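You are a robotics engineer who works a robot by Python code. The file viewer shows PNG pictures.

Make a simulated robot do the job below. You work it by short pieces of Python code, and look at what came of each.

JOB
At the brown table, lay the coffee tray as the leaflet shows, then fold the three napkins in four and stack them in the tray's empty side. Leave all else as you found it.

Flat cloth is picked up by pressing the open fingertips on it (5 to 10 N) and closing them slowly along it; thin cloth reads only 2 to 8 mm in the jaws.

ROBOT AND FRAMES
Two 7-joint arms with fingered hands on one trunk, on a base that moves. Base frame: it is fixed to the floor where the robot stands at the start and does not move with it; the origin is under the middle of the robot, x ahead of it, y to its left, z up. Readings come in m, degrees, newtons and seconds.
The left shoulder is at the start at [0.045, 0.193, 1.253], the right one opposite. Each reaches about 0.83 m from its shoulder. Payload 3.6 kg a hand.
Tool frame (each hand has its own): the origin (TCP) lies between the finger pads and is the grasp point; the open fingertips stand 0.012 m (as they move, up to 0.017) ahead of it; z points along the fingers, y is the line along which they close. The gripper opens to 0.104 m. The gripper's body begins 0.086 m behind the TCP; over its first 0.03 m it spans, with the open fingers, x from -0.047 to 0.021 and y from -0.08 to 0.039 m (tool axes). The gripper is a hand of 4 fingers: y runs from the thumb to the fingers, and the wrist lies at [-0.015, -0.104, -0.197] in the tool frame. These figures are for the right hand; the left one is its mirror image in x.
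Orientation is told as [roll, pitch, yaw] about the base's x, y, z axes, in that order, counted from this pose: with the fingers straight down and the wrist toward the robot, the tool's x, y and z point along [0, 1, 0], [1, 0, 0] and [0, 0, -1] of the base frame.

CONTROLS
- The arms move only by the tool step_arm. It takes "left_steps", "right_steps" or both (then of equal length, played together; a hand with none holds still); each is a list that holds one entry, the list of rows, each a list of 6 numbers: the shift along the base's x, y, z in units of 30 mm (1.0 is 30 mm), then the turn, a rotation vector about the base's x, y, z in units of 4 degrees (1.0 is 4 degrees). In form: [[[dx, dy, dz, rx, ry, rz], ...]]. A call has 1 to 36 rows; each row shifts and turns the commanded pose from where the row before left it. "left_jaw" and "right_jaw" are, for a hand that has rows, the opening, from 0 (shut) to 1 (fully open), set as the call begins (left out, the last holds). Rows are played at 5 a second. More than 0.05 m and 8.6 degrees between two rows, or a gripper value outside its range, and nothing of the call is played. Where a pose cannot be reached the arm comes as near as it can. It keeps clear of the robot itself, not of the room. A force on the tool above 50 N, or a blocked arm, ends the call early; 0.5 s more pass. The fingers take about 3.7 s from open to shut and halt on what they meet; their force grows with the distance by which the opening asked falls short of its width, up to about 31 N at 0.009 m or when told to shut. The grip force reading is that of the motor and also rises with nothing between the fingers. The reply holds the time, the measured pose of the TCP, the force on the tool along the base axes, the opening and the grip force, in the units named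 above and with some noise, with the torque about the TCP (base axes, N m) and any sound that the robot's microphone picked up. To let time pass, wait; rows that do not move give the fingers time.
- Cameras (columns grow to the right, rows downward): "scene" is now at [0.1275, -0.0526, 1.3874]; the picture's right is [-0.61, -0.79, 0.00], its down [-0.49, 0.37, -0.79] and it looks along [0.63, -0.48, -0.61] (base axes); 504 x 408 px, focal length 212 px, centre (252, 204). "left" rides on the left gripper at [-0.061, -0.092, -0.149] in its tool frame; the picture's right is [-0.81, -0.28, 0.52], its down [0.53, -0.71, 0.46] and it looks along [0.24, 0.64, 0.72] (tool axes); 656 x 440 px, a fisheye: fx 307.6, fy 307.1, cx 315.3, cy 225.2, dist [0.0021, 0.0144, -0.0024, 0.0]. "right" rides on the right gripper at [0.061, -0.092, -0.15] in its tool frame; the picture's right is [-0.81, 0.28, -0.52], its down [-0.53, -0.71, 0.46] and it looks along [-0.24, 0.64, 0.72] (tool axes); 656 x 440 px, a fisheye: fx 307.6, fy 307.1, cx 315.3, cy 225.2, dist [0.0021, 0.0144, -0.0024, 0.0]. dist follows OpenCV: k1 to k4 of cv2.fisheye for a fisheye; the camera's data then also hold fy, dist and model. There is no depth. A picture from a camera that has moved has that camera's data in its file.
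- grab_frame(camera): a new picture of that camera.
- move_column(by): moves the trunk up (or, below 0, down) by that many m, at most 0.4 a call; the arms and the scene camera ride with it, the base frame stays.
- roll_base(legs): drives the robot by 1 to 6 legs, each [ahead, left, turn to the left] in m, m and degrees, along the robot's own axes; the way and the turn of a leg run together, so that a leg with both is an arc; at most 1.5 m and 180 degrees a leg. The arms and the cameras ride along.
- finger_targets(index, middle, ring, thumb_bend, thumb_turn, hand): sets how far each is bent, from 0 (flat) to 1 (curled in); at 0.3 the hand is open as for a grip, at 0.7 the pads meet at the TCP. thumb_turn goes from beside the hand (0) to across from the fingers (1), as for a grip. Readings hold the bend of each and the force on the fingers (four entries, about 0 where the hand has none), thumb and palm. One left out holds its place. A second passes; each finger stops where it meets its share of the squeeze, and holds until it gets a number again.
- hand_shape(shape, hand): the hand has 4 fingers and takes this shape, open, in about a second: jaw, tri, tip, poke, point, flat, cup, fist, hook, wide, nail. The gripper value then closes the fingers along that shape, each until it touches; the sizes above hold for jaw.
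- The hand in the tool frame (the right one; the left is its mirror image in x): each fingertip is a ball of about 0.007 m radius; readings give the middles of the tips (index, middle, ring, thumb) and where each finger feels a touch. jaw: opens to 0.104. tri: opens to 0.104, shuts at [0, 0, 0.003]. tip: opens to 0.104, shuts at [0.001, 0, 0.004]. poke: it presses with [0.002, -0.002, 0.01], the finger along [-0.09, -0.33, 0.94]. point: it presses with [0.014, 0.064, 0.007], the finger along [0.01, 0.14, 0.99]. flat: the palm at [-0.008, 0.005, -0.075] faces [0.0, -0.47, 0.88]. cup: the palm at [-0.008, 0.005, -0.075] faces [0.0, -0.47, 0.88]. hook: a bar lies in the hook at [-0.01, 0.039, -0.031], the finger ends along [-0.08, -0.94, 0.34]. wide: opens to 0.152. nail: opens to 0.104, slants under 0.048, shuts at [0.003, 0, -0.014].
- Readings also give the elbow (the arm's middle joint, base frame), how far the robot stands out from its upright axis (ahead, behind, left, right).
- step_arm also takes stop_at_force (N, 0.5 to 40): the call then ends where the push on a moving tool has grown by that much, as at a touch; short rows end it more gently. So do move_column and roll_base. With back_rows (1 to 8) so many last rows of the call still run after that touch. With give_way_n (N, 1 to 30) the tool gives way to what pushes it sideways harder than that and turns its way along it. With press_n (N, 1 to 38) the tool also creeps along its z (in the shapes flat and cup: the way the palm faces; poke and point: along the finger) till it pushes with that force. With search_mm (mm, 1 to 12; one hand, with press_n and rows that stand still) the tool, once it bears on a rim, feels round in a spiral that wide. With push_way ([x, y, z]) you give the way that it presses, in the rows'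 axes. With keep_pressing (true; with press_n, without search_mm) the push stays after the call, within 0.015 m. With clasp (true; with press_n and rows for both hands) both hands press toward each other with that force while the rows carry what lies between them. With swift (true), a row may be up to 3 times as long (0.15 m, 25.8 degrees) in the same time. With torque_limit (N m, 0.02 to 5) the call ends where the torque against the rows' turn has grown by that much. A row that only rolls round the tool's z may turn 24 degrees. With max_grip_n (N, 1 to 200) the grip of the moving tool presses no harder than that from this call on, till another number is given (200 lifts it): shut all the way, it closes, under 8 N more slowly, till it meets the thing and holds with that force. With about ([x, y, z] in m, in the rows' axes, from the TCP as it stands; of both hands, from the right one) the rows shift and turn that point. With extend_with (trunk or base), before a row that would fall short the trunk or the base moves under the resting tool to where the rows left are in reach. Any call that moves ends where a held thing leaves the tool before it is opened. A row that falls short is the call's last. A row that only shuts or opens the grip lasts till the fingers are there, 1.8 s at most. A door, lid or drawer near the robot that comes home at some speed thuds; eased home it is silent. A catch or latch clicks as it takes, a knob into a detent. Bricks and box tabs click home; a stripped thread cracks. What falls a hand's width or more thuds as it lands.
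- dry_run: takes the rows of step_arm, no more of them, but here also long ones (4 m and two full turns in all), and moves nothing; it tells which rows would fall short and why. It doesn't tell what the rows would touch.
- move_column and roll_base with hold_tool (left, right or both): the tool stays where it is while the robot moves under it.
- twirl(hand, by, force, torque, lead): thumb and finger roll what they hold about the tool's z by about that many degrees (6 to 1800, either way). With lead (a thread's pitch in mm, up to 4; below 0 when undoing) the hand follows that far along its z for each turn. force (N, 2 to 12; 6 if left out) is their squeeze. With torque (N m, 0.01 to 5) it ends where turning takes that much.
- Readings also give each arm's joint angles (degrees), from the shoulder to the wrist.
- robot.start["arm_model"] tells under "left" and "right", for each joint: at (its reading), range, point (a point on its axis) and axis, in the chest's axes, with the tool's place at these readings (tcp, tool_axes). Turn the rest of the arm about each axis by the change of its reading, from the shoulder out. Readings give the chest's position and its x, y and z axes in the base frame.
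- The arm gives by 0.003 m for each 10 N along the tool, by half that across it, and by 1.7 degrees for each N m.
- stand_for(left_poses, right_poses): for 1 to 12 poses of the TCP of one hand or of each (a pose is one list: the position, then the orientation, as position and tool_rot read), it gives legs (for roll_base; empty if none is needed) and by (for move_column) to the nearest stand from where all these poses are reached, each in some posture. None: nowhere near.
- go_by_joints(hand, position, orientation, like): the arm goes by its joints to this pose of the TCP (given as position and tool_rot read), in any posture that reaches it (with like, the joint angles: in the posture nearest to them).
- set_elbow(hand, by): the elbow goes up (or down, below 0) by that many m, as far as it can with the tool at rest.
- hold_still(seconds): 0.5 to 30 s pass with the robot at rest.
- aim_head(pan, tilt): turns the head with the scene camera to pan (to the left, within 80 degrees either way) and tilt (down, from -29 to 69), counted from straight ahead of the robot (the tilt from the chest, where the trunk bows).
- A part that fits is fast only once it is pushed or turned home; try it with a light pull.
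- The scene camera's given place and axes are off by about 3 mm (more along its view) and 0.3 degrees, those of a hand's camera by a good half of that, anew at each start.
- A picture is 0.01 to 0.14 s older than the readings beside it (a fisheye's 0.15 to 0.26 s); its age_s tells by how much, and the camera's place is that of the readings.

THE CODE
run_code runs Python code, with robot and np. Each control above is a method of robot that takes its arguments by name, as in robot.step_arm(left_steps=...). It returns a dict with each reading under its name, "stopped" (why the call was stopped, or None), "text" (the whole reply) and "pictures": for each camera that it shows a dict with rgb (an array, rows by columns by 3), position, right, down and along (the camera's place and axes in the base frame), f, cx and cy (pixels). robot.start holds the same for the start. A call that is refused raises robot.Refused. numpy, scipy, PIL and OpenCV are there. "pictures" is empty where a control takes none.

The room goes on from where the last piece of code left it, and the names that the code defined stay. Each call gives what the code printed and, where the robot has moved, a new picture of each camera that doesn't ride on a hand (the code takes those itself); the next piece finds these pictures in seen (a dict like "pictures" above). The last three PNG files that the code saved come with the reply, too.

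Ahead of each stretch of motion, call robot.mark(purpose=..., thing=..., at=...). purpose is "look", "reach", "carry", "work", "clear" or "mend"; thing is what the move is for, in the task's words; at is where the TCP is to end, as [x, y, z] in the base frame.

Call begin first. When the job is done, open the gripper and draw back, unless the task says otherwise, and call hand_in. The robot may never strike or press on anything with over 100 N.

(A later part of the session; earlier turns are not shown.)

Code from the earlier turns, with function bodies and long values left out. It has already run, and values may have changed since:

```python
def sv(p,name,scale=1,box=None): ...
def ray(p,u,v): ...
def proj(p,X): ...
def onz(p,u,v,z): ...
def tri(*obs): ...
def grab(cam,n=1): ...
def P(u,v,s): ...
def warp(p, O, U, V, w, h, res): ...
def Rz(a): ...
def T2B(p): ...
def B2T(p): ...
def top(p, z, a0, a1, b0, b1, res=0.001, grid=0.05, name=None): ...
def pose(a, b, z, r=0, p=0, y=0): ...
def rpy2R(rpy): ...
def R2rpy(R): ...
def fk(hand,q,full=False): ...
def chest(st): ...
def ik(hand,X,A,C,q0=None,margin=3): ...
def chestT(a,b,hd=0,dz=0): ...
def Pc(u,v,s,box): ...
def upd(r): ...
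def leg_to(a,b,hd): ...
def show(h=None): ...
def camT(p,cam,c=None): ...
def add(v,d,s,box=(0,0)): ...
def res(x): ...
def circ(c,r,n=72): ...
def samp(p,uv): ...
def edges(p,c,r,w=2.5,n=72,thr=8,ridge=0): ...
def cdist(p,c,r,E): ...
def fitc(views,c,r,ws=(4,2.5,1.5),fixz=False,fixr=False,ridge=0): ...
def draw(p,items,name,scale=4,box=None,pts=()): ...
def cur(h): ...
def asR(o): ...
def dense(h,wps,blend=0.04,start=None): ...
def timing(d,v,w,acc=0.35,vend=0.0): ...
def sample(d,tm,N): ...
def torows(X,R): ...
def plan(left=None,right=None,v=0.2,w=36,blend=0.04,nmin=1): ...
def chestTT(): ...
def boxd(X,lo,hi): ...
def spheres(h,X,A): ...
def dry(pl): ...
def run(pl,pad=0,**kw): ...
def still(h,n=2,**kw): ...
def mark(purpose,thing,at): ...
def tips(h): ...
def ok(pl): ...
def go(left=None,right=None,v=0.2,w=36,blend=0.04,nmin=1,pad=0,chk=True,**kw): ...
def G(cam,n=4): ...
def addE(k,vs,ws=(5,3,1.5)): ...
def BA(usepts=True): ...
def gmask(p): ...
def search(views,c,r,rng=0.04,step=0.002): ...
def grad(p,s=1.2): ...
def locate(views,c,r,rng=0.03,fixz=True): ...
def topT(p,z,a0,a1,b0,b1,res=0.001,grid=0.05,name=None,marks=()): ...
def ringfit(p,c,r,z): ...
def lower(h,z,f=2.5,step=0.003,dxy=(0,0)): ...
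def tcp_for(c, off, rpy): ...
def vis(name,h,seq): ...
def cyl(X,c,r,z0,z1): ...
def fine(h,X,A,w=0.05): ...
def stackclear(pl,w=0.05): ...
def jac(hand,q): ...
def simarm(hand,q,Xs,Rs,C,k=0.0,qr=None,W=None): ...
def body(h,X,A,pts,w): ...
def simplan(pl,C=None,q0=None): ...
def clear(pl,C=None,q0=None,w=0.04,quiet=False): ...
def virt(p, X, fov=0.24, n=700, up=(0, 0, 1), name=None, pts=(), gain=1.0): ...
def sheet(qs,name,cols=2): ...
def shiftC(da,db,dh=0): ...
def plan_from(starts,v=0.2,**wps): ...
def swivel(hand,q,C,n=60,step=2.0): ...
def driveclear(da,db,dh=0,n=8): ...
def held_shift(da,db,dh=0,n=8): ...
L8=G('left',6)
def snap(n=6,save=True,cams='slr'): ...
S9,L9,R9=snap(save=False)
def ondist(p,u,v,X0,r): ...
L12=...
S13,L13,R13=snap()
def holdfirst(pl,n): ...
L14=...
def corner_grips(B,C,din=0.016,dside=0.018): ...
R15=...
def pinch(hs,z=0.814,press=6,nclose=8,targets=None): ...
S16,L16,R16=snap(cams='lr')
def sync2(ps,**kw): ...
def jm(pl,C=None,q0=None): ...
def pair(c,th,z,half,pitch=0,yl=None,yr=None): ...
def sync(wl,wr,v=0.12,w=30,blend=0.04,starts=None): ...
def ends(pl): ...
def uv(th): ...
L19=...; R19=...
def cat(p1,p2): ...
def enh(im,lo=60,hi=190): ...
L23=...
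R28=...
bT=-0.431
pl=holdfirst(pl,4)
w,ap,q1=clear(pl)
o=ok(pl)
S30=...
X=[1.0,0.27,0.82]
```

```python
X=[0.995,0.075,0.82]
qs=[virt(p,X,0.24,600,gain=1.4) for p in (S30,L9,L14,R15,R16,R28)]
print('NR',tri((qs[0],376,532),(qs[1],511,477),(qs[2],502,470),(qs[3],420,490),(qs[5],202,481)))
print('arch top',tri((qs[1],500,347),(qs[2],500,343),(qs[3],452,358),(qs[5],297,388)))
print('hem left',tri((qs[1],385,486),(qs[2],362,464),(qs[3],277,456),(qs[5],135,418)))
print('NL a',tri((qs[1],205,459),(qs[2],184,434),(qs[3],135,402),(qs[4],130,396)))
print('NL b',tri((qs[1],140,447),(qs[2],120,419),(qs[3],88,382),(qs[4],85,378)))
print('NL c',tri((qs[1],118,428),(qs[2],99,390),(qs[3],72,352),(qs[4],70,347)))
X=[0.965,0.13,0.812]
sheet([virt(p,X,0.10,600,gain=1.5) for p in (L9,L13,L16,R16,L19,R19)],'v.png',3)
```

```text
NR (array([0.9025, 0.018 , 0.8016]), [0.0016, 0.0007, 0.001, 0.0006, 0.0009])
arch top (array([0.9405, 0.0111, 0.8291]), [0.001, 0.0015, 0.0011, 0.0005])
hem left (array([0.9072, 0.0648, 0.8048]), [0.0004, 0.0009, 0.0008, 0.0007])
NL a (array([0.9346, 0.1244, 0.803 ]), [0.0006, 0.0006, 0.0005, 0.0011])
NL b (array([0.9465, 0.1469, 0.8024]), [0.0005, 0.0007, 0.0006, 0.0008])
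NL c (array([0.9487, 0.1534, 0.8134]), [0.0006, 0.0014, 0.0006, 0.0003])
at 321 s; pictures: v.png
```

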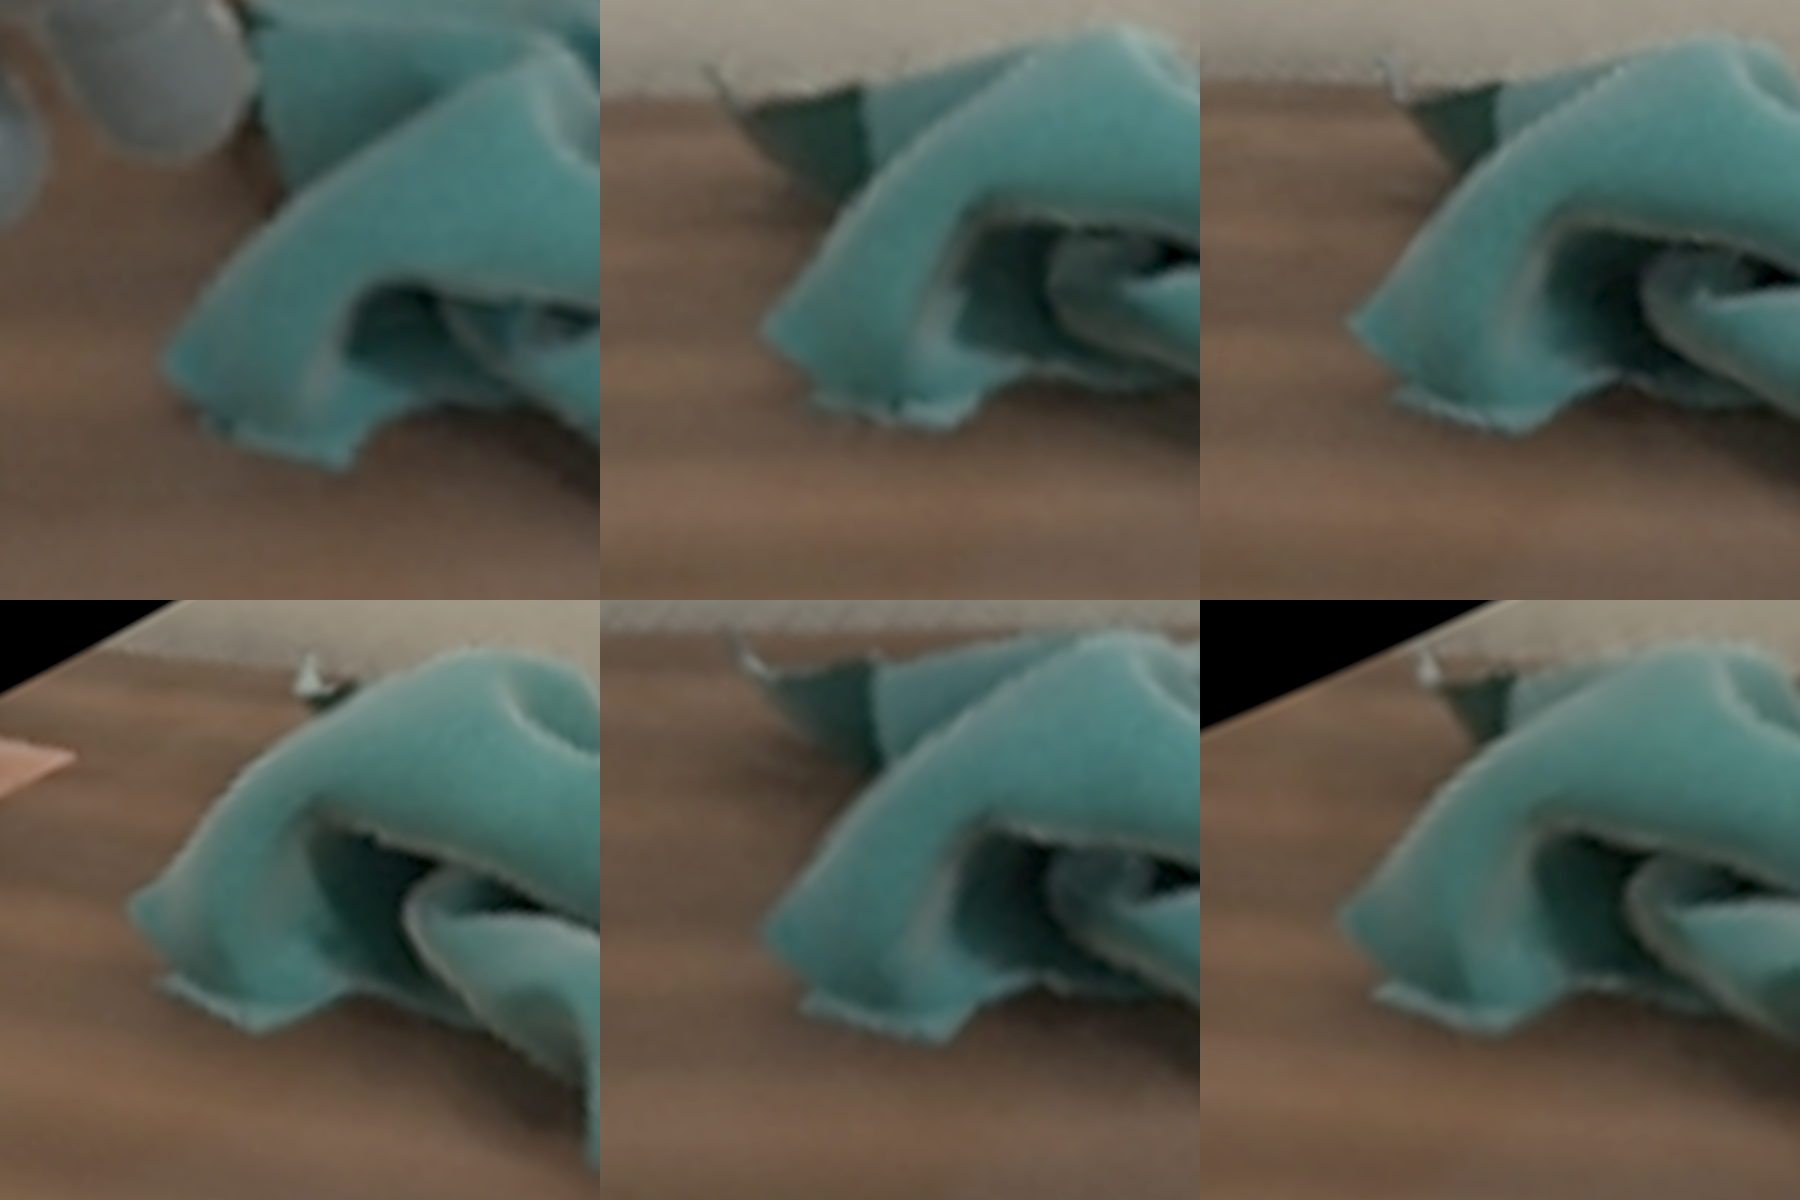

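```python
print(driveclear(0.10,0))
mark('reach','teal napkin',(0.912,0.025,0.812))
upd(robot.roll_base(legs=[leg_to(0.36,-0.104,0)])); show()
gR=np.array([0.9025,0.018])+0.012*uv(37)[0]; gL=np.array([0.9445,0.143])+0.008*uv(-45)[0]
pl=sync([((0.70,0.20,0.90),(0,0,5)),((0.82,0.18,0.90),(0,0,-20)),((*(gL+[-0.01,0.005]),0.875),(0,0,-45))],
        [((0.87,-0.33,0.95),(0,0,8)),((0.88,-0.10,0.93),(0,0,25)),((*(gR+[-0.005,-0.005]),0.865),(0,0,37))],v=0.2,w=40,blend=0.06)
w,ap,q1=clear(pl); o=ok(pl); print(w,ap,o,jm(pl))
E=ends(pl); p2=sync([((*gL,0.81),None)],[((*gR,0.81),None)],starts=E); clear(p2,q0=q1)
```

```text
{('left', 'table'): (0.033, np.float64(1.0), 'fing')}
None
left T [0.6302 0.2155 0.8449] [-0.1  0.  14.1] w 0.0273 gf 0.1 F [ 0.6  0.  -0.1] ff [0.1, 0.0, 0.1, 0.0, 0.0, 0.0] el [0.239 0.242 1.035] q [-24.0, 27.2, 16.0, 138.3, 14.7, -62.9, 27.5]
right T [ 0.8354 -0.4247  0.9294] [0.  0.2 0.1] w 0.0354 gf 0.0 F [ 0.1 -0.1  0.3] ff [0.1, 0.1, 0.1, 0.1, 0.0, 0.1] el [ 0.493 -0.587  1.195] q [69.6, 75.2, -69.1, 112.8, 46.2, -50.7, 50.1]
base [ 0.3606 -0.1023] 0.0 chest [ 0.3851 -0.1004  1.2609] t 322.7 stop None
left 14 rows; near: {'lwall': (0.005, 8, 'fore')} jmargin 5 (j4 row 2) end el [0.59 0.25 1.06] q [ 56.  33. -25.  70.  63. -68. -40.]
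right 14 rows; near: {} jmargin 29 (j2 row 14) end el [ 0.68 -0.3   1.1 ] q [ 79.   6. -80.  69.  41. -52.  33.]
arms apart 0.029 (14, 'fing', 'fing')
0.005 0.028820615622446734 True {'left': 5.0, 'right': 29.0}
left 5 rows; near: {} jmargin 47 (j6 row 0) end el [0.6  0.22 1.05] q [ 57.  27. -26.  56.  64. -60. -50.]
right 5 rows; near: {'set': (0.032, 5, 'fore')} jmargin 24 (j2 row 5) end el [ 0.67 -0.27  1.08] q [ 75.   1. -82.  57.  40. -44.  29.]
arms apart 0.023 (5, 'fing', 'fing')
at 323 s; pictures: scene
```

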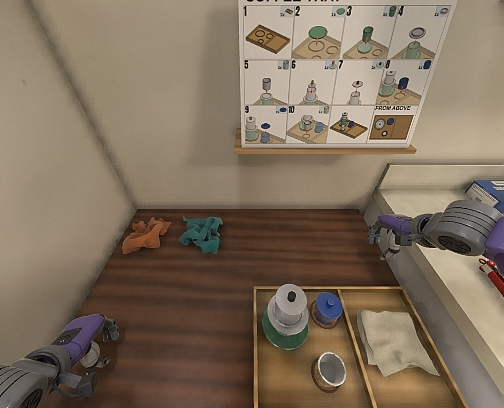

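```python
pl=sync([((0.70,0.17,0.87),(0,0,10)),((0.85,0.135,0.88),(0,0,-10)),((*(gL+[-0.01,0.005]),0.872),(0,0,-42))],
        [((0.87,-0.33,0.95),(0,0,8)),((0.88,-0.12,0.93),(0,0,25)),((*(gR+[-0.005,-0.005]),0.865),(0,0,37))],v=0.2,w=40,blend=0.06)
w,ap,q1=clear(pl); o=ok(pl); print(w,ap,o,jm(pl))
if w>0.02 and ap>0.02 and o:
    run(pl,pad=2,left_jaw=0.26,right_jaw=0.26); show()
    S31,L31,R31=snap(cams='lr')
    sheet([virt(L31,[0.955,0.13,0.812],0.13,700,gain=1.5,pts=[(*gL,0.803)]),virt(R31,[0.94,0.08,0.812],0.2,700,gain=1.5,pts=[(*gL,0.803),(*gR,0.803)])],'v.png',2)
```

```text
left 14 rows; near: {} jmargin 6 (j4 row 1) end el [0.58 0.24 1.05] q [ 54.  31. -21.  72.  59. -68. -37.]
right 14 rows; near: {} jmargin 29 (j2 row 14) end el [ 0.68 -0.3   1.1 ] q [ 79.   6. -80.  69.  41. -52.  33.]
arms apart 0.031 (14, 'fing', 'fing')
0.062 0.030746175509517776 True {'left': 6.0, 'right': 29.0}
['left_mean force: [-0.07, -0.36, -0.02]', 'right_mean force: [0.5, -0.11, 0.08]', "left joints allow a turn about the tool's z of: [40.0, -100.0]", "right joints allow a turn about the tool's z of: [80.0, -50.0]"]
left T [0.941  0.1424 0.8724] [ -0.2   0.1 -42.1] w 0.0273 gf 0.1 F [ 0.3 -0.1  0. ] ff [0.1, 0.0, 0.0, 0.0, 0.0, 0.0] el [0.587 0.241 1.047] q [54.4, 30.3, -19.8, 71.4, 58.1, -69.3, -37.5]
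right T [0.9068 0.0201 0.8651] [ 0.1 -0.1 36.9] w 0.0261 gf 0.1 F [0.3 0.  0.2] ff [0.0, 0.0, 0.1, 0.0, 0.0, 0.0] el [ 0.678 -0.297  1.101] q [78.8, 5.9, -80.2, 69.7, 40.7, -52.4, 32.7]
base [ 0.3608 -0.1023] 0.0 chest [ 0.3857 -0.1004  1.2608] t 326.2 stop None
at 326 s; pictures: scene, l.png, r.png, v.png
```

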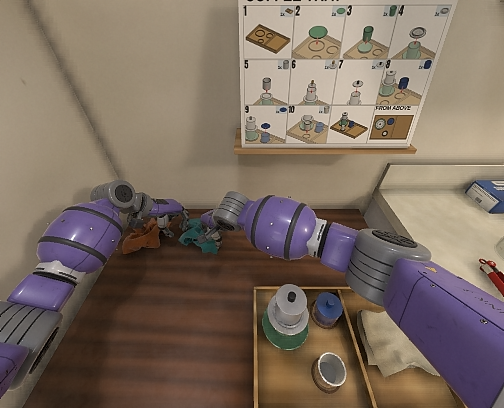

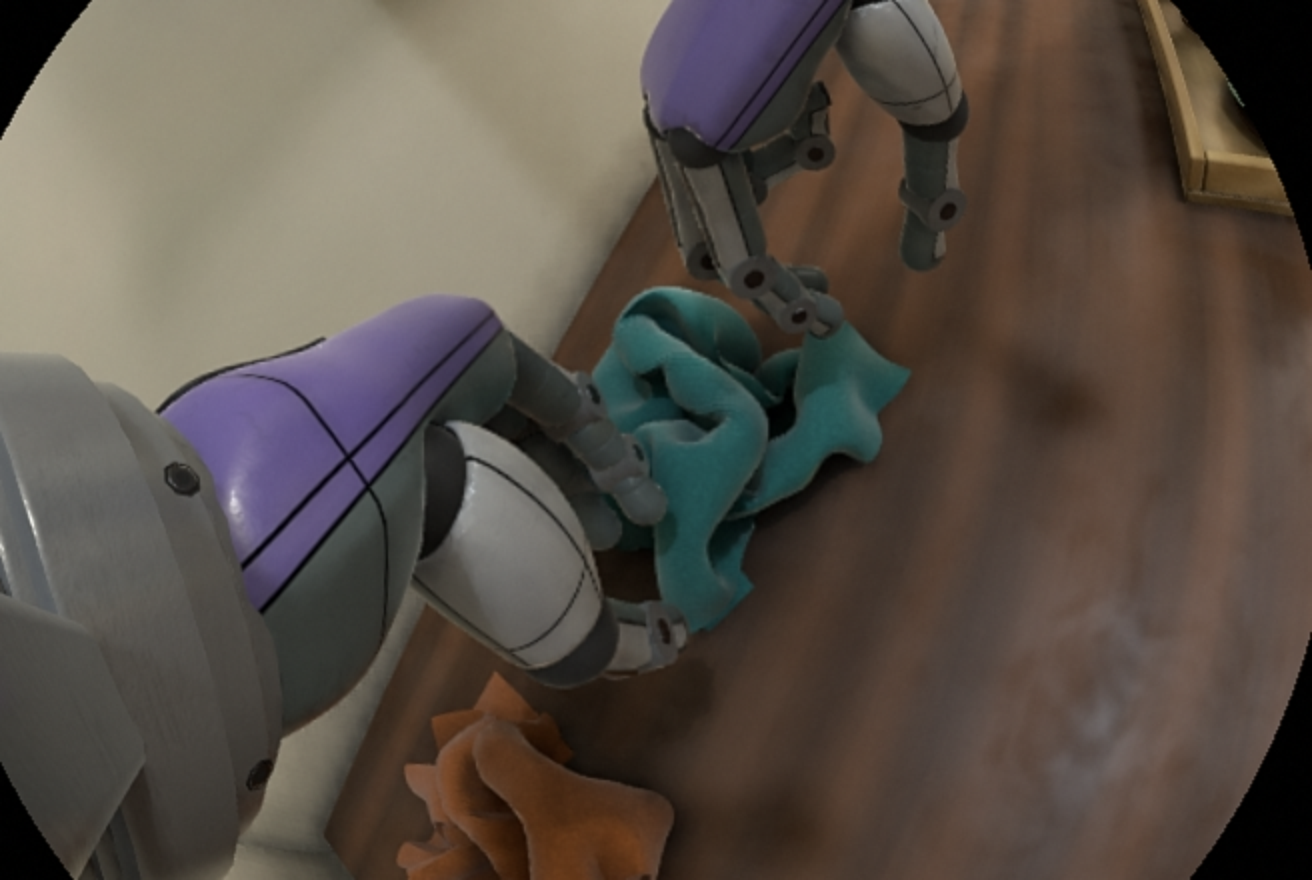

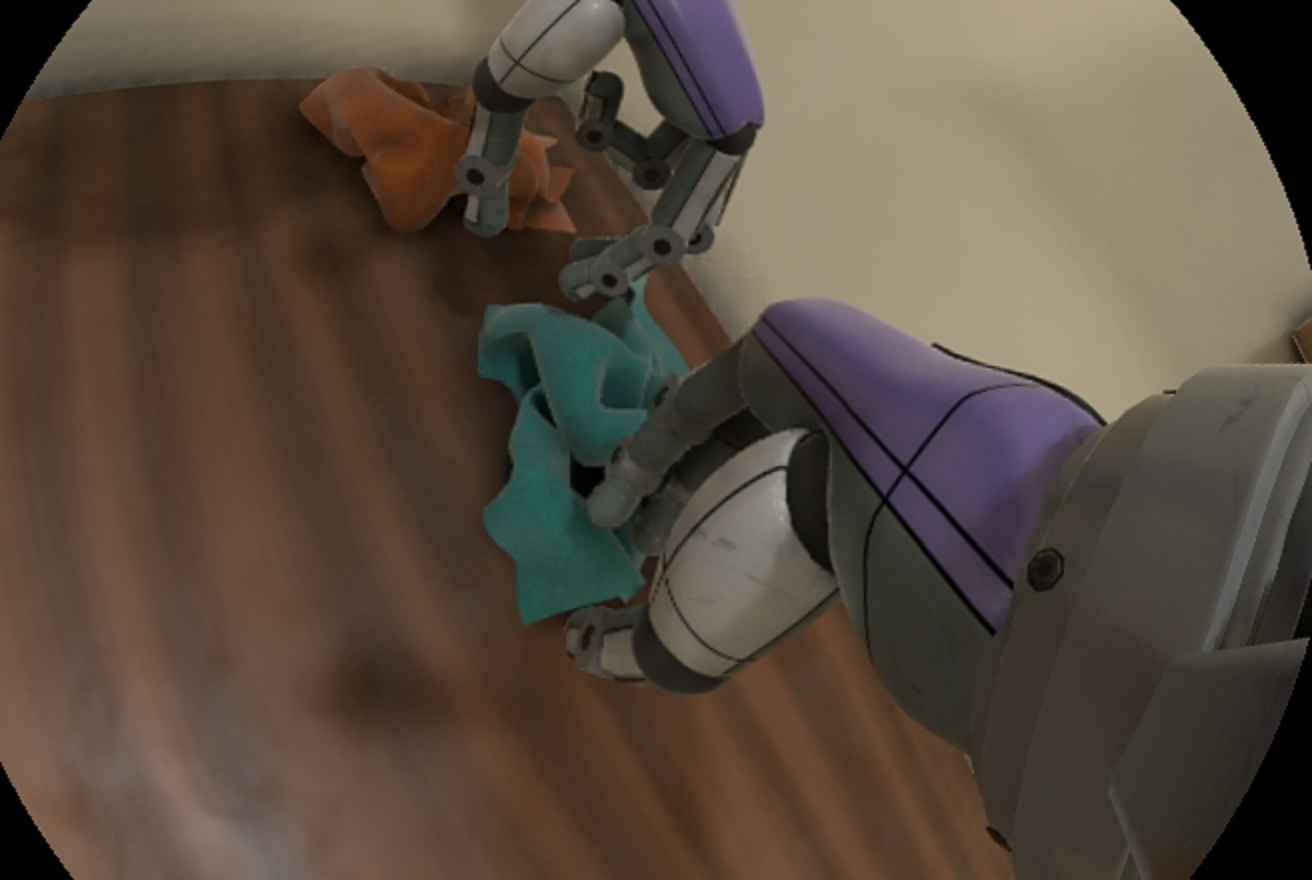

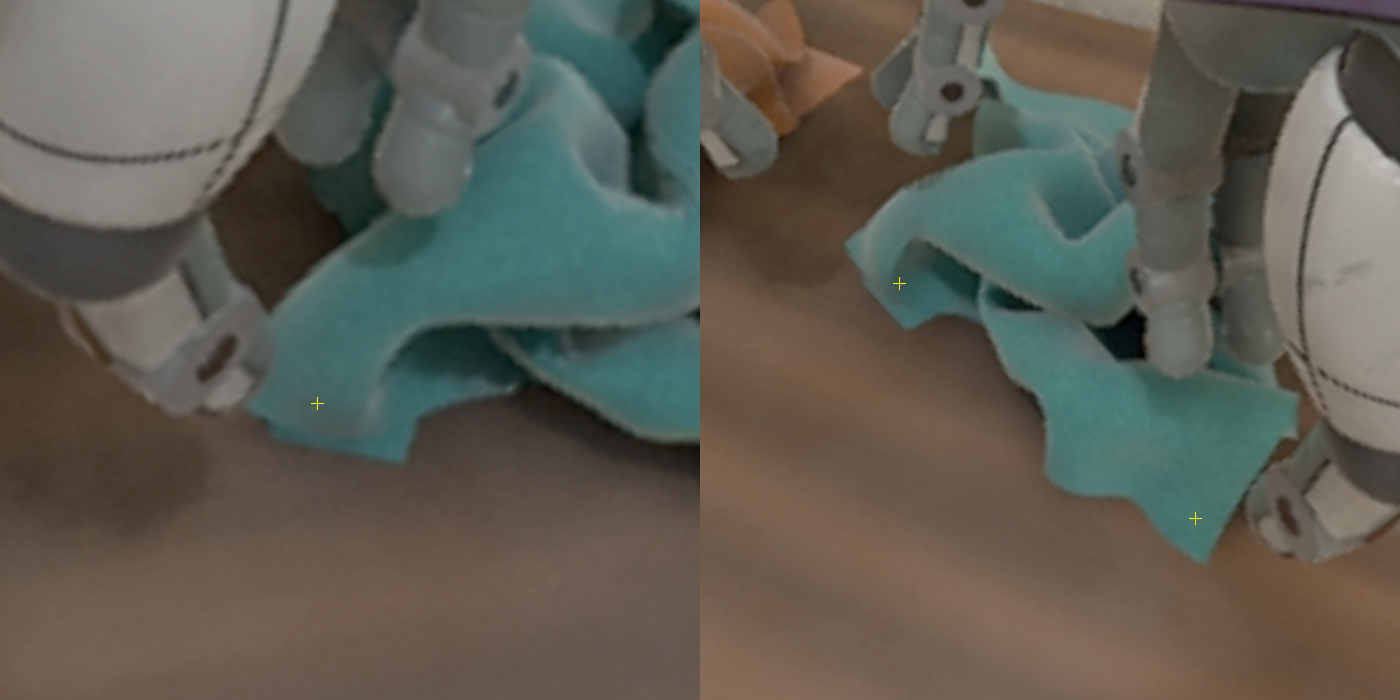

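```python
def pinch(hs,targets=None,z=0.814,press=6,grip=10,nclose=6,zmid=0.83):
    wp={}
    for h in hs:
        g=cur(h)[0][:2] if not targets else targets[h]
        wp[h]=[((*g,min(zmid,cur(h)[0][2])),None),((*g,z),None)]
    run(sync(wp.get('left'),wp.get('right'),v=0.06,blend=0.01))
    H='both' if len(hs)==2 else hs[0]
    still(H,2,press_n=press)
    still(H,nclose,press_n=press,max_grip_n=grip,**{h+'_jaw':0 for h in hs}); show(None if len(hs)==2 else hs[0])
gR=np.array([0.9025,0.018])+0.014*uv(37)[0]
pinch(['right'],{'right':gR})
pl=sync(None,[((0.912,0.015,0.835),None),((0.905,-0.085,0.845),(0,0,37))],v=0.08)
w,ap,q1=clear(pl); o=ok(pl); print(w,ap,o,jm(pl))
if w>0.02 and ap>0.02 and o:
    mark('work','teal napkin',(0.905,-0.085,0.845))
    run(pl,pad=3); show('right')
    S32,L32,R32=snap(cams='lr')
    sheet([virt(L32,[0.955,0.10,0.812],0.16,700,gain=1.5),virt(R32,[0.955,0.08,0.812],0.2,700,gain=1.5)],'v.png',2)
```

```text
["right joints allow a turn about the tool's z of: [60.0, -20.0]"]
['left_mean force: [0.16, -0.15, 0.15]', 'right_mean force: [0.47, 0.03, 3.5]', 'right_touch: [-, -, -, [0.004, -0.0253, 0.0129]]', "right joints allow a turn about the tool's z of: [60.0, -20.0]"] None
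['left_mean force: [-0.02, 0.01, -0.01]', 'right_mean force: [-0.71, -0.58, 5.84]', "right joints allow a turn about the tool's z of: [60.0, -20.0]"] None
right T [0.9147 0.0268 0.812 ] [ 0.1 -0.1 36.9] w 0.0 gf 10.1 F [-0.3 -1.   6.7] ff [0.0, 0.0, 0.0, 0.0, 0.0, 0.0] el [ 0.666 -0.266  1.083] q [74.9, 0.4, -80.7, 56.1, 40.0, -43.9, 28.0]
base [ 0.3608 -0.1023] 0.0 chest [ 0.3851 -0.1007  1.2608] t 331.4 stop None
right 10 rows; near: {'set': (0.032, 0, 'fore')} jmargin 23 (j2 row 0) end el [ 0.66 -0.39  1.09] q [ 75.  22. -79.  81.  44. -49.  27.]
arms apart 0.029 (0, 'fing', 'fing')
0.032 0.028940053678367134 True {'right': 23.0}
['left_mean force: [0.33, -0.1, -0.35]', 'right_mean force: [0.27, -0.13, 0.13]', "right joints allow a turn about the tool's z of: [110.0, -70.0]"]
right T [ 0.9041 -0.0852  0.8432] [-0.3  0.1 36.9] w 0.0 gf 2.9 F [0.3 0.1 0.1] ff [0.0, 0.1, 0.0, 0.0, 0.0, 0.1] el [ 0.656 -0.385  1.092] q [75.0, 22.3, -79.0, 81.0, 42.9, -48.8, 27.8]
base [ 0.3608 -0.1023] 0.0 chest [ 0.3855 -0.1004  1.2612] t 334.5 stop None
at 336 s; pictures: scene, l.png, r.png, v.png
```

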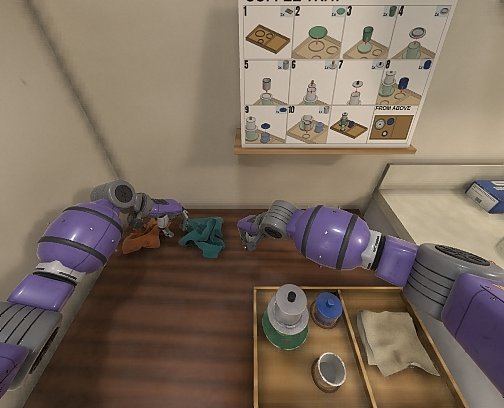

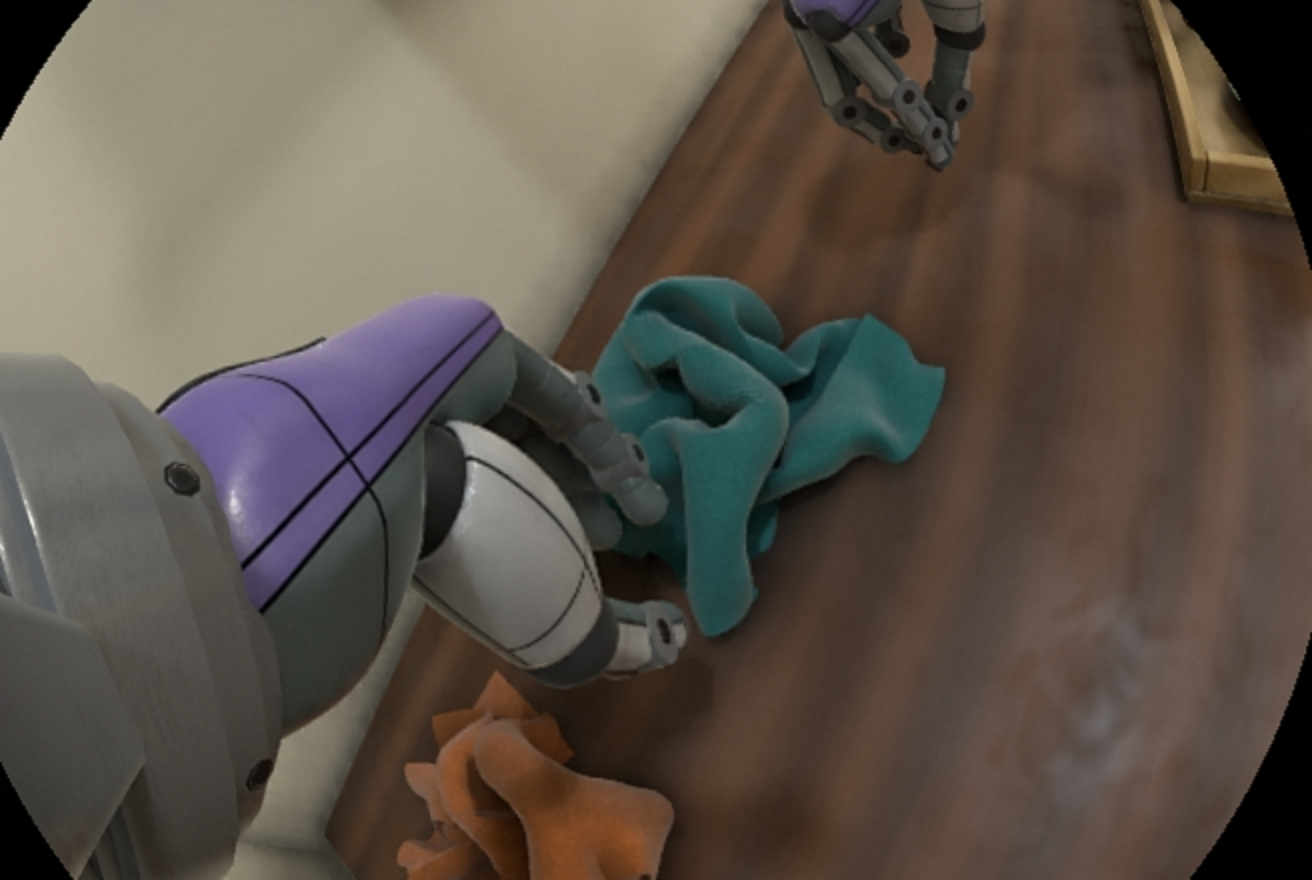

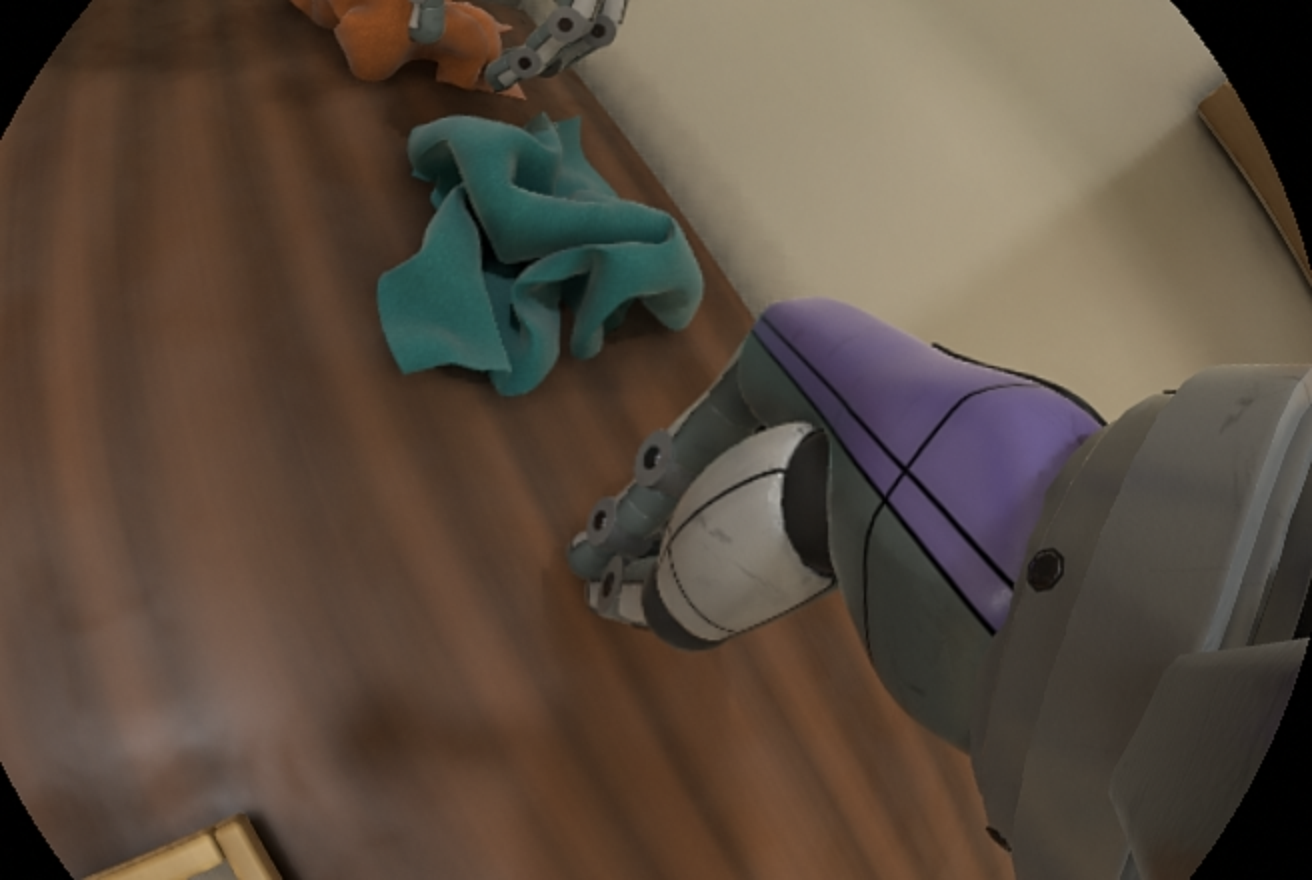

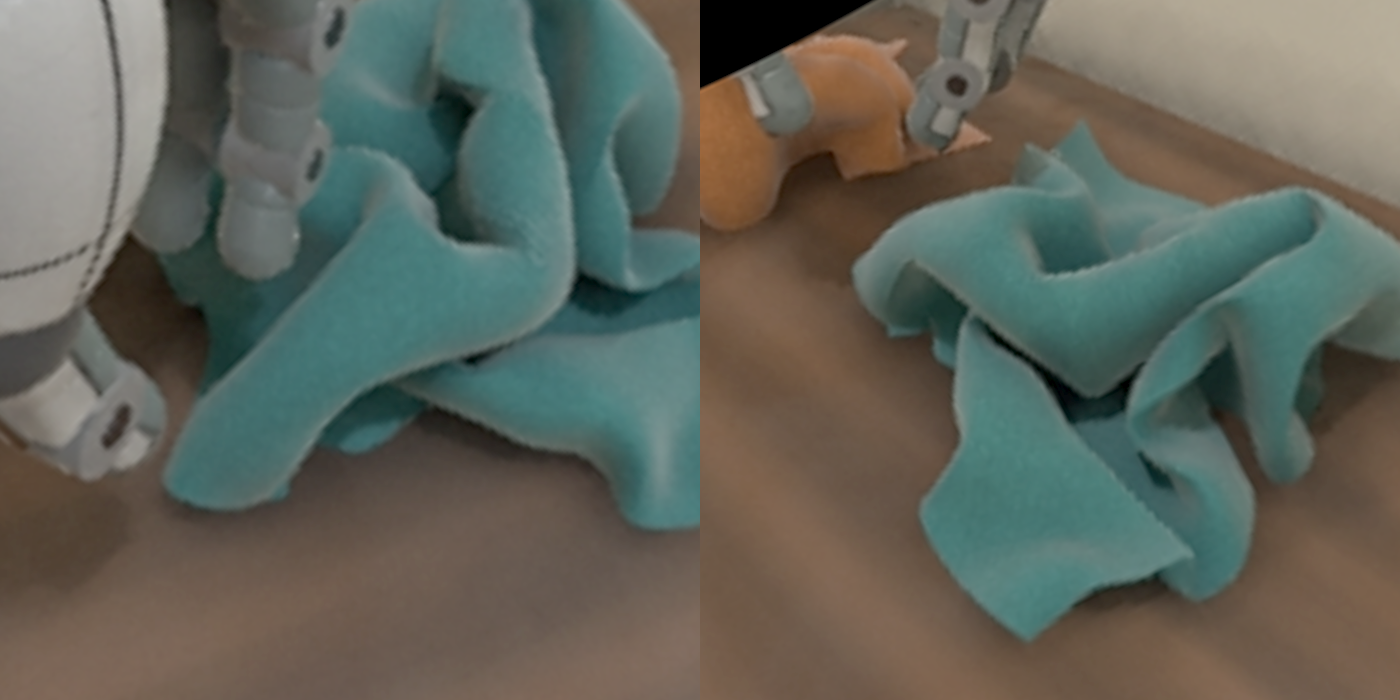

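```python
qa=virt(L32,[0.915,0.03,0.812],0.14,700,gain=1.5); qb=virt(R32,[0.915,0.03,0.812],0.14,700,gain=1.5); qc=virt(S32,[0.915,0.03,0.812],0.14,700,gain=1.5)
sheet([qa,qb,qc],'v.png',3)
for nm,l,r in (('tip',(944,367),(404,374)),('arch',(868,314),(511,371)),('hem',(903,462),(381,278))):
    print(nm,tri((L32,*P(*l,2)),(R32,*P(*r,2))))
```

```text
tip (array([0.887, 0.015, 0.804]), [0.0003, 0.0003])
arch (array([0.923 , 0.0001, 0.816 ]), [0.0005, 0.0005])
hem (array([0.8932, 0.0612, 0.805 ]), [0.0007, 0.0007])
at 336 s; pictures: none, as the robot has not moved
```

```python
gR=np.array([0.9068,0.0405])
pl=sync(None,[((0.903,-0.03,0.862),(0,0,42)),((*(gR+[0,-0.005]),0.85),(0,0,52))],v=0.12,blend=0.03)
w,ap,q1=clear(pl); o=ok(pl); print(w,ap,o,jm(pl))
if w>0.02 and ap>0.004 and o:
    mark('mend','teal napkin',(*gR,0.812))
    run(pl,right_jaw=0.26)
    pinch(['right'],{'right':gR},grip=20)
    S33,L33,R33=snap(cams='lr')
```

```text
right 7 rows; near: {} jmargin 26 (j2 row 7) end el [ 0.68 -0.28  1.11] q [ 80.   3. -81.  60.  57. -44.   7.]
arms apart 0.025 (7, 'fing', 'fing')
0.059 0.024817785361708387 True {'right': 26.0}
["right joints allow a turn about the tool's z of: [80.0, -30.0]"]
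["right joints allow a turn about the tool's z of: [70.0, -20.0]"]
['left_mean force: [0.53, 0.0, -0.2]', 'right_mean force: [-0.09, -0.25, 3.88]', "right joints allow a turn about the tool's z of: [70.0, -10.0]"] None
['left_mean force: [0.52, 0.01, -0.22]', 'right_mean force: [-0.37, -0.33, 5.13]', "right joints allow a turn about the tool's z of: [70.0, -10.0]"] None
right T [0.9072 0.0413 0.8117] [ 0.   0.  52.3] w 0.0 gf 19.7 F [-0.6 -0.8  6.2] ff [0.0, 0.0, 0.1, 0.1, 0.0, 0.0] el [ 0.67  -0.256  1.091] q [76.6, -1.4, -81.4, 50.4, 58.2, -39.5, 1.2]
base [ 0.3608 -0.1023] 0.0 chest [ 0.3853 -0.1006  1.2605] t 344.7 stop None
at 345 s; pictures: scene, l.png, r.png
```

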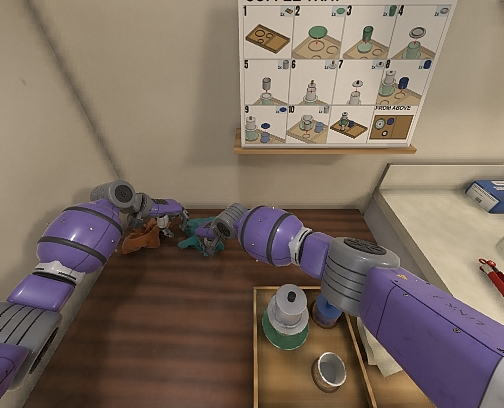

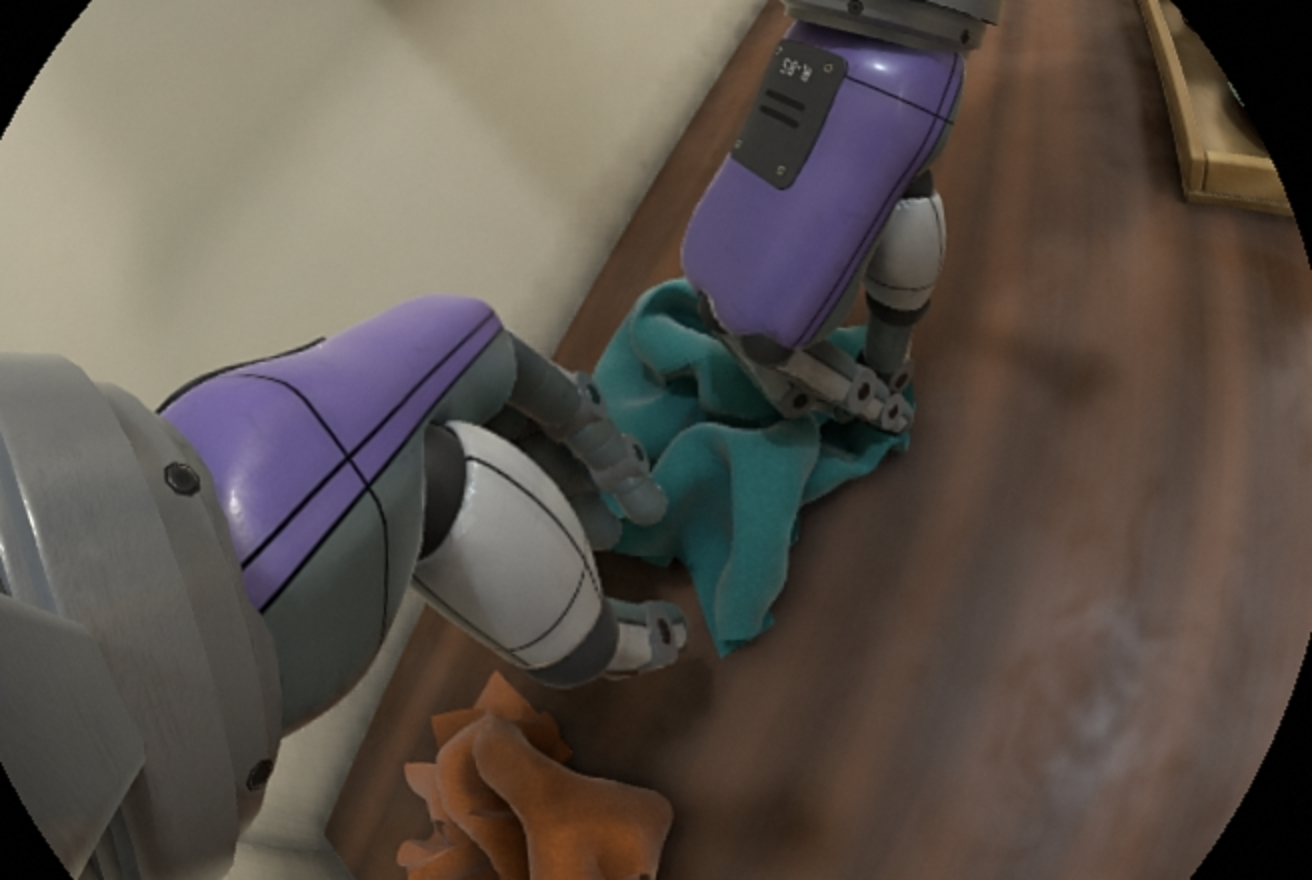

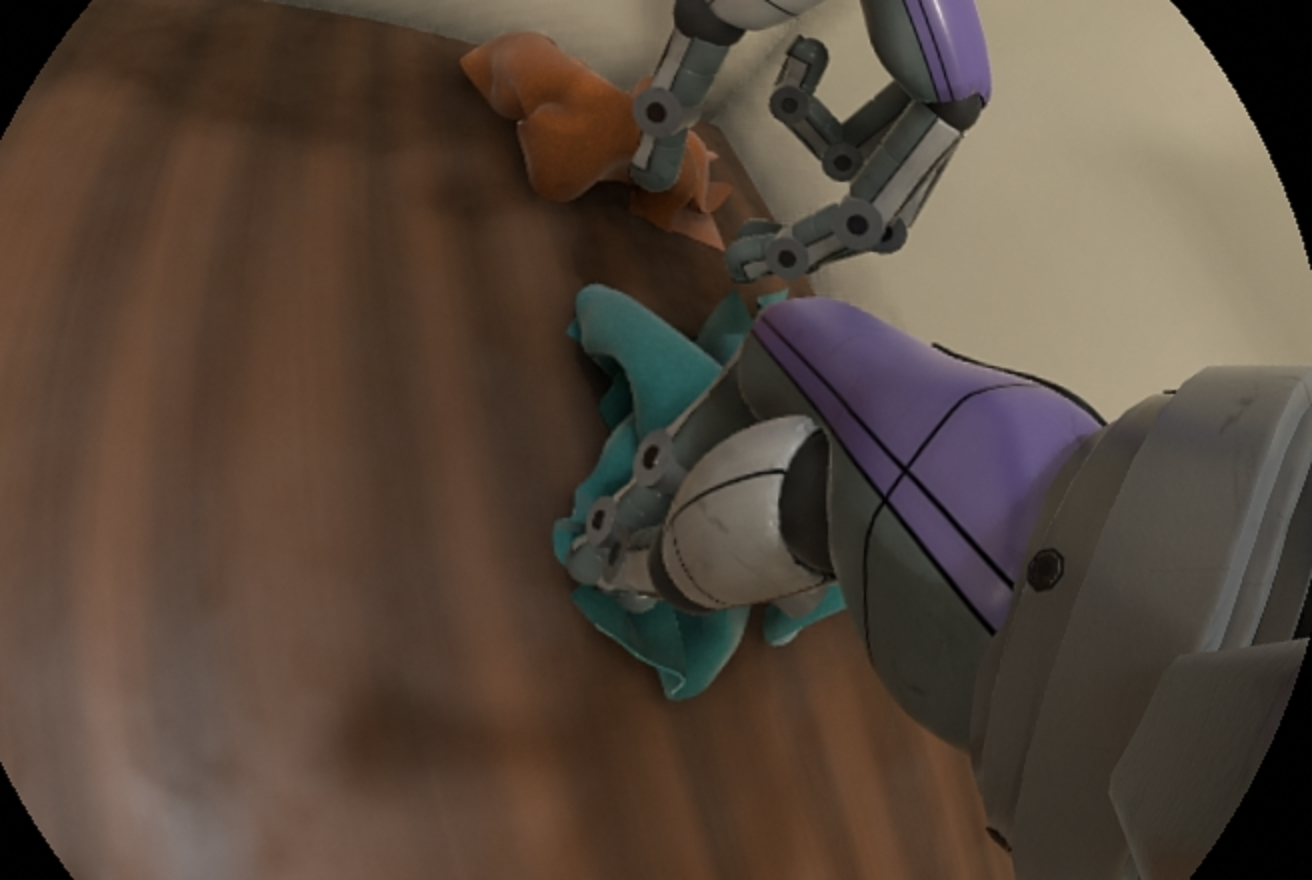

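```python
print(tips('right'))
pl=sync(None,[((0.905,0.025,0.842),None)],v=0.06)
mark('work','teal napkin',(0.905,-0.07,0.85))
run(pl,pad=2); show('right'); print(tips('right'))
S34,L34,R34=snap(cams='lr')
```

```text
[[0.899  0.0459 0.8084]
 [0.9141 0.0348 0.8078]
 [0.9246 0.0215 0.8761]
 [0.9075 0.0414 0.8092]]
['left_mean force: [0.56, 0.09, -0.37]', 'right_mean force: [0.19, -0.08, 0.11]', "right joints allow a turn about the tool's z of: [90.0, -30.0]"]
right T [0.9047 0.0245 0.8397] [ 0.2  0.1 52.2] w 0.0 gf 3.2 F [ 0.2 -0.   0.2] ff [0.0, 0.1, 0.0, 0.0, 0.0, 0.0] el [ 0.676 -0.288  1.097] q [78.1, 4.4, -80.5, 60.9, 56.4, -44.1, 5.8]
base [ 0.3608 -0.1023] 0.0 chest [ 0.3859 -0.1005  1.2605] t 346.6 stop None
[[0.8979 0.0316 0.8358]
 [0.9133 0.0198 0.8356]
 [0.921  0.0044 0.9022]
 [0.9054 0.0246 0.8395]]
at 347 s; pictures: scene, l.png, r.png
```

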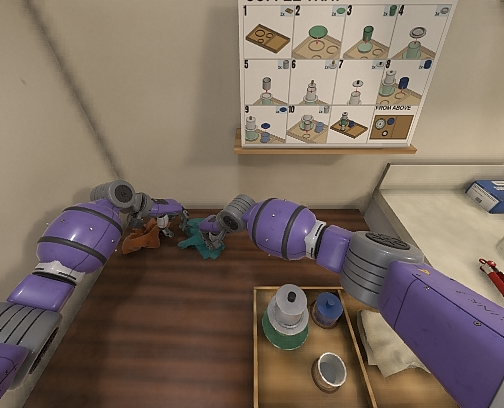

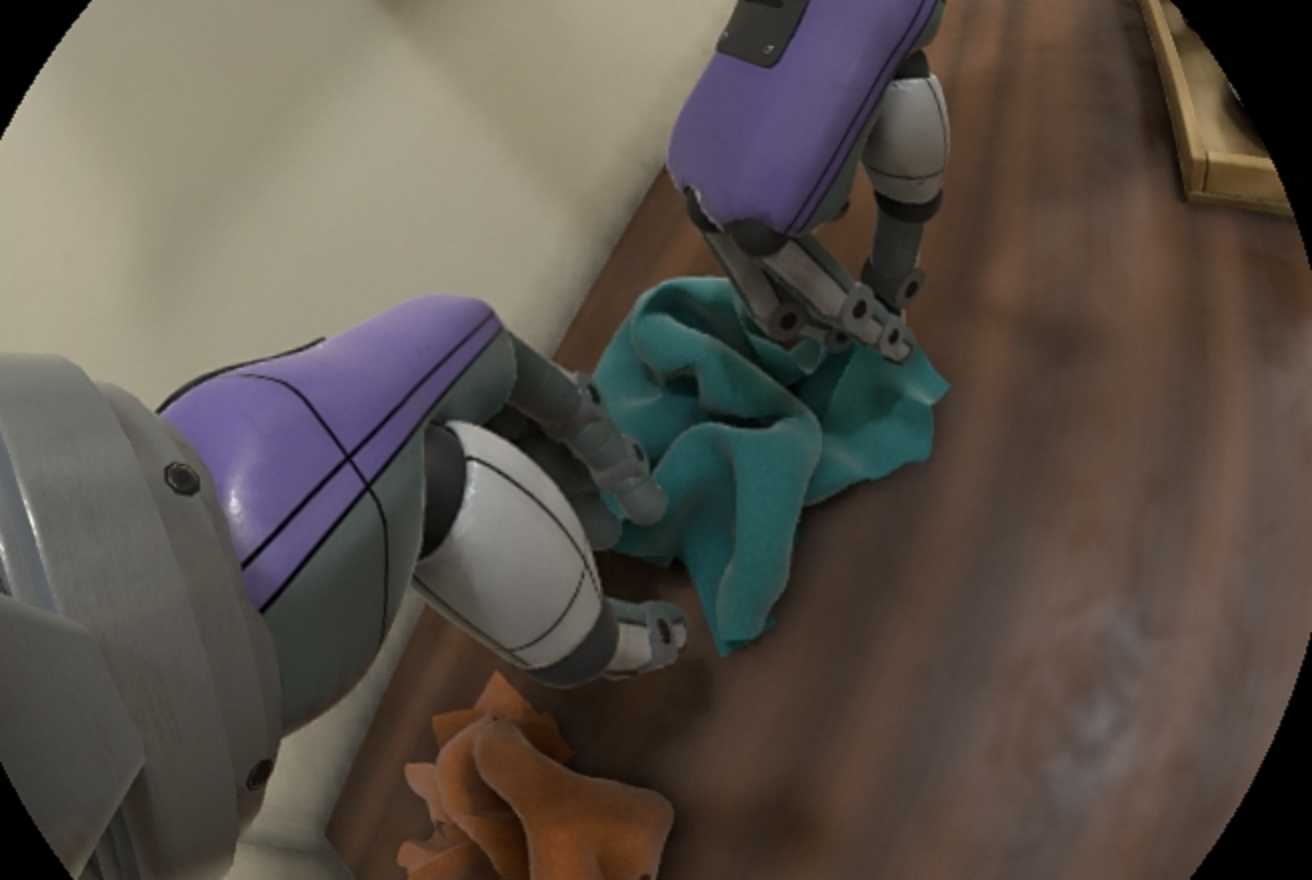

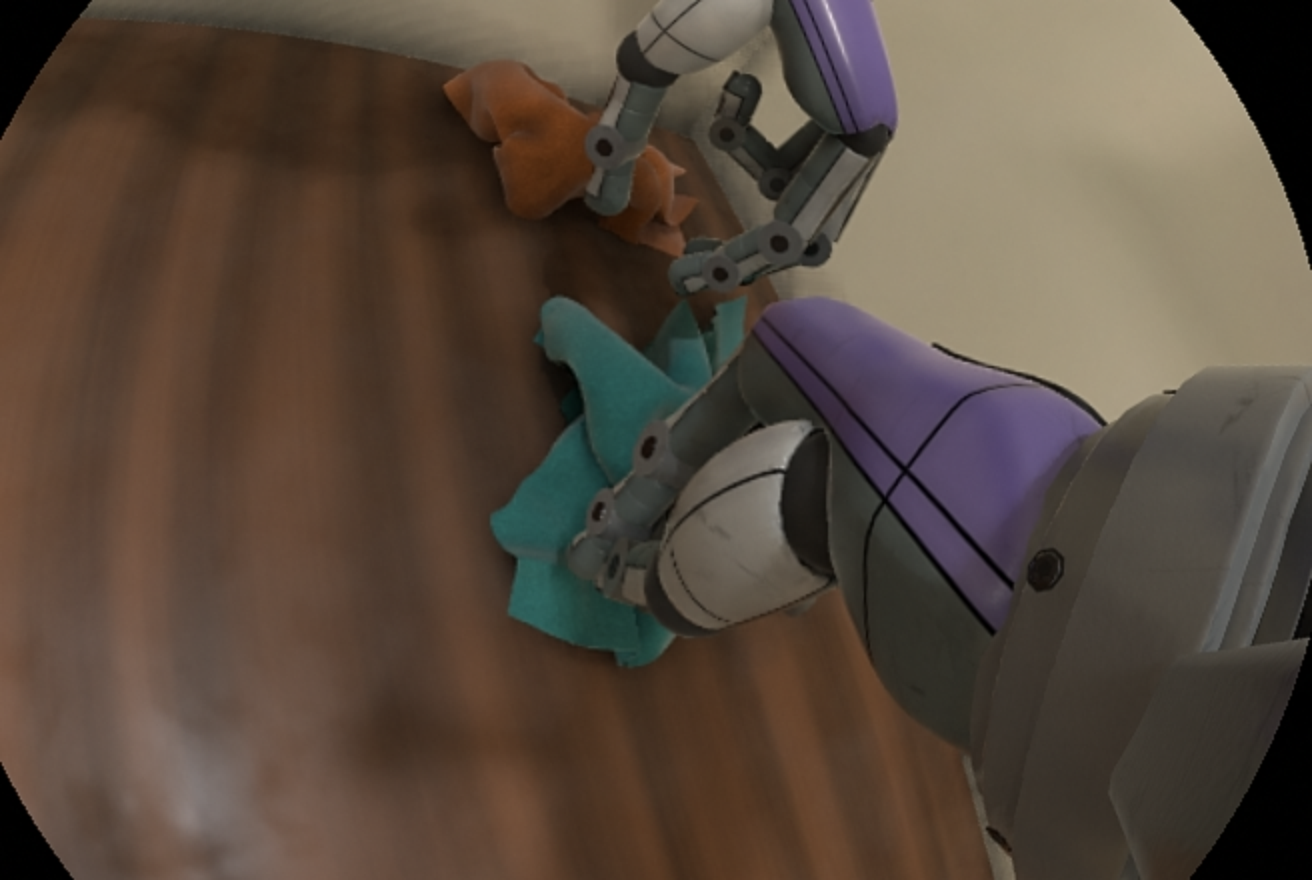

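```python
for nm,l,r in (('tip',(949,386),(509,614)),('hem',(929,460),(491,520)),('NLa',(773,622),(533,341))):
    print(nm,tri((L34,*P(*l,2)),(R34,*P(*r,2))))
print(onz(L34,*P(722,657,2),0.806))
sheet([enh(topT(p,0.807,0.85,1.12,-0.04,0.19,res=0.0004,grid=0.02),10,160) for p in (L34,S34,R34)],'v.png',3)
```

```text
tip (array([0.8832, 0.0229, 0.8027]), [0.0003, 0.0003])
hem (array([0.8842, 0.0568, 0.8023]), [0.001, 0.001])
NLa (array([0.9207, 0.1354, 0.8029]), [0.0001, 0.0001])
[0.9332 0.1551 0.806 ]
at 347 s; pictures: v.png
```

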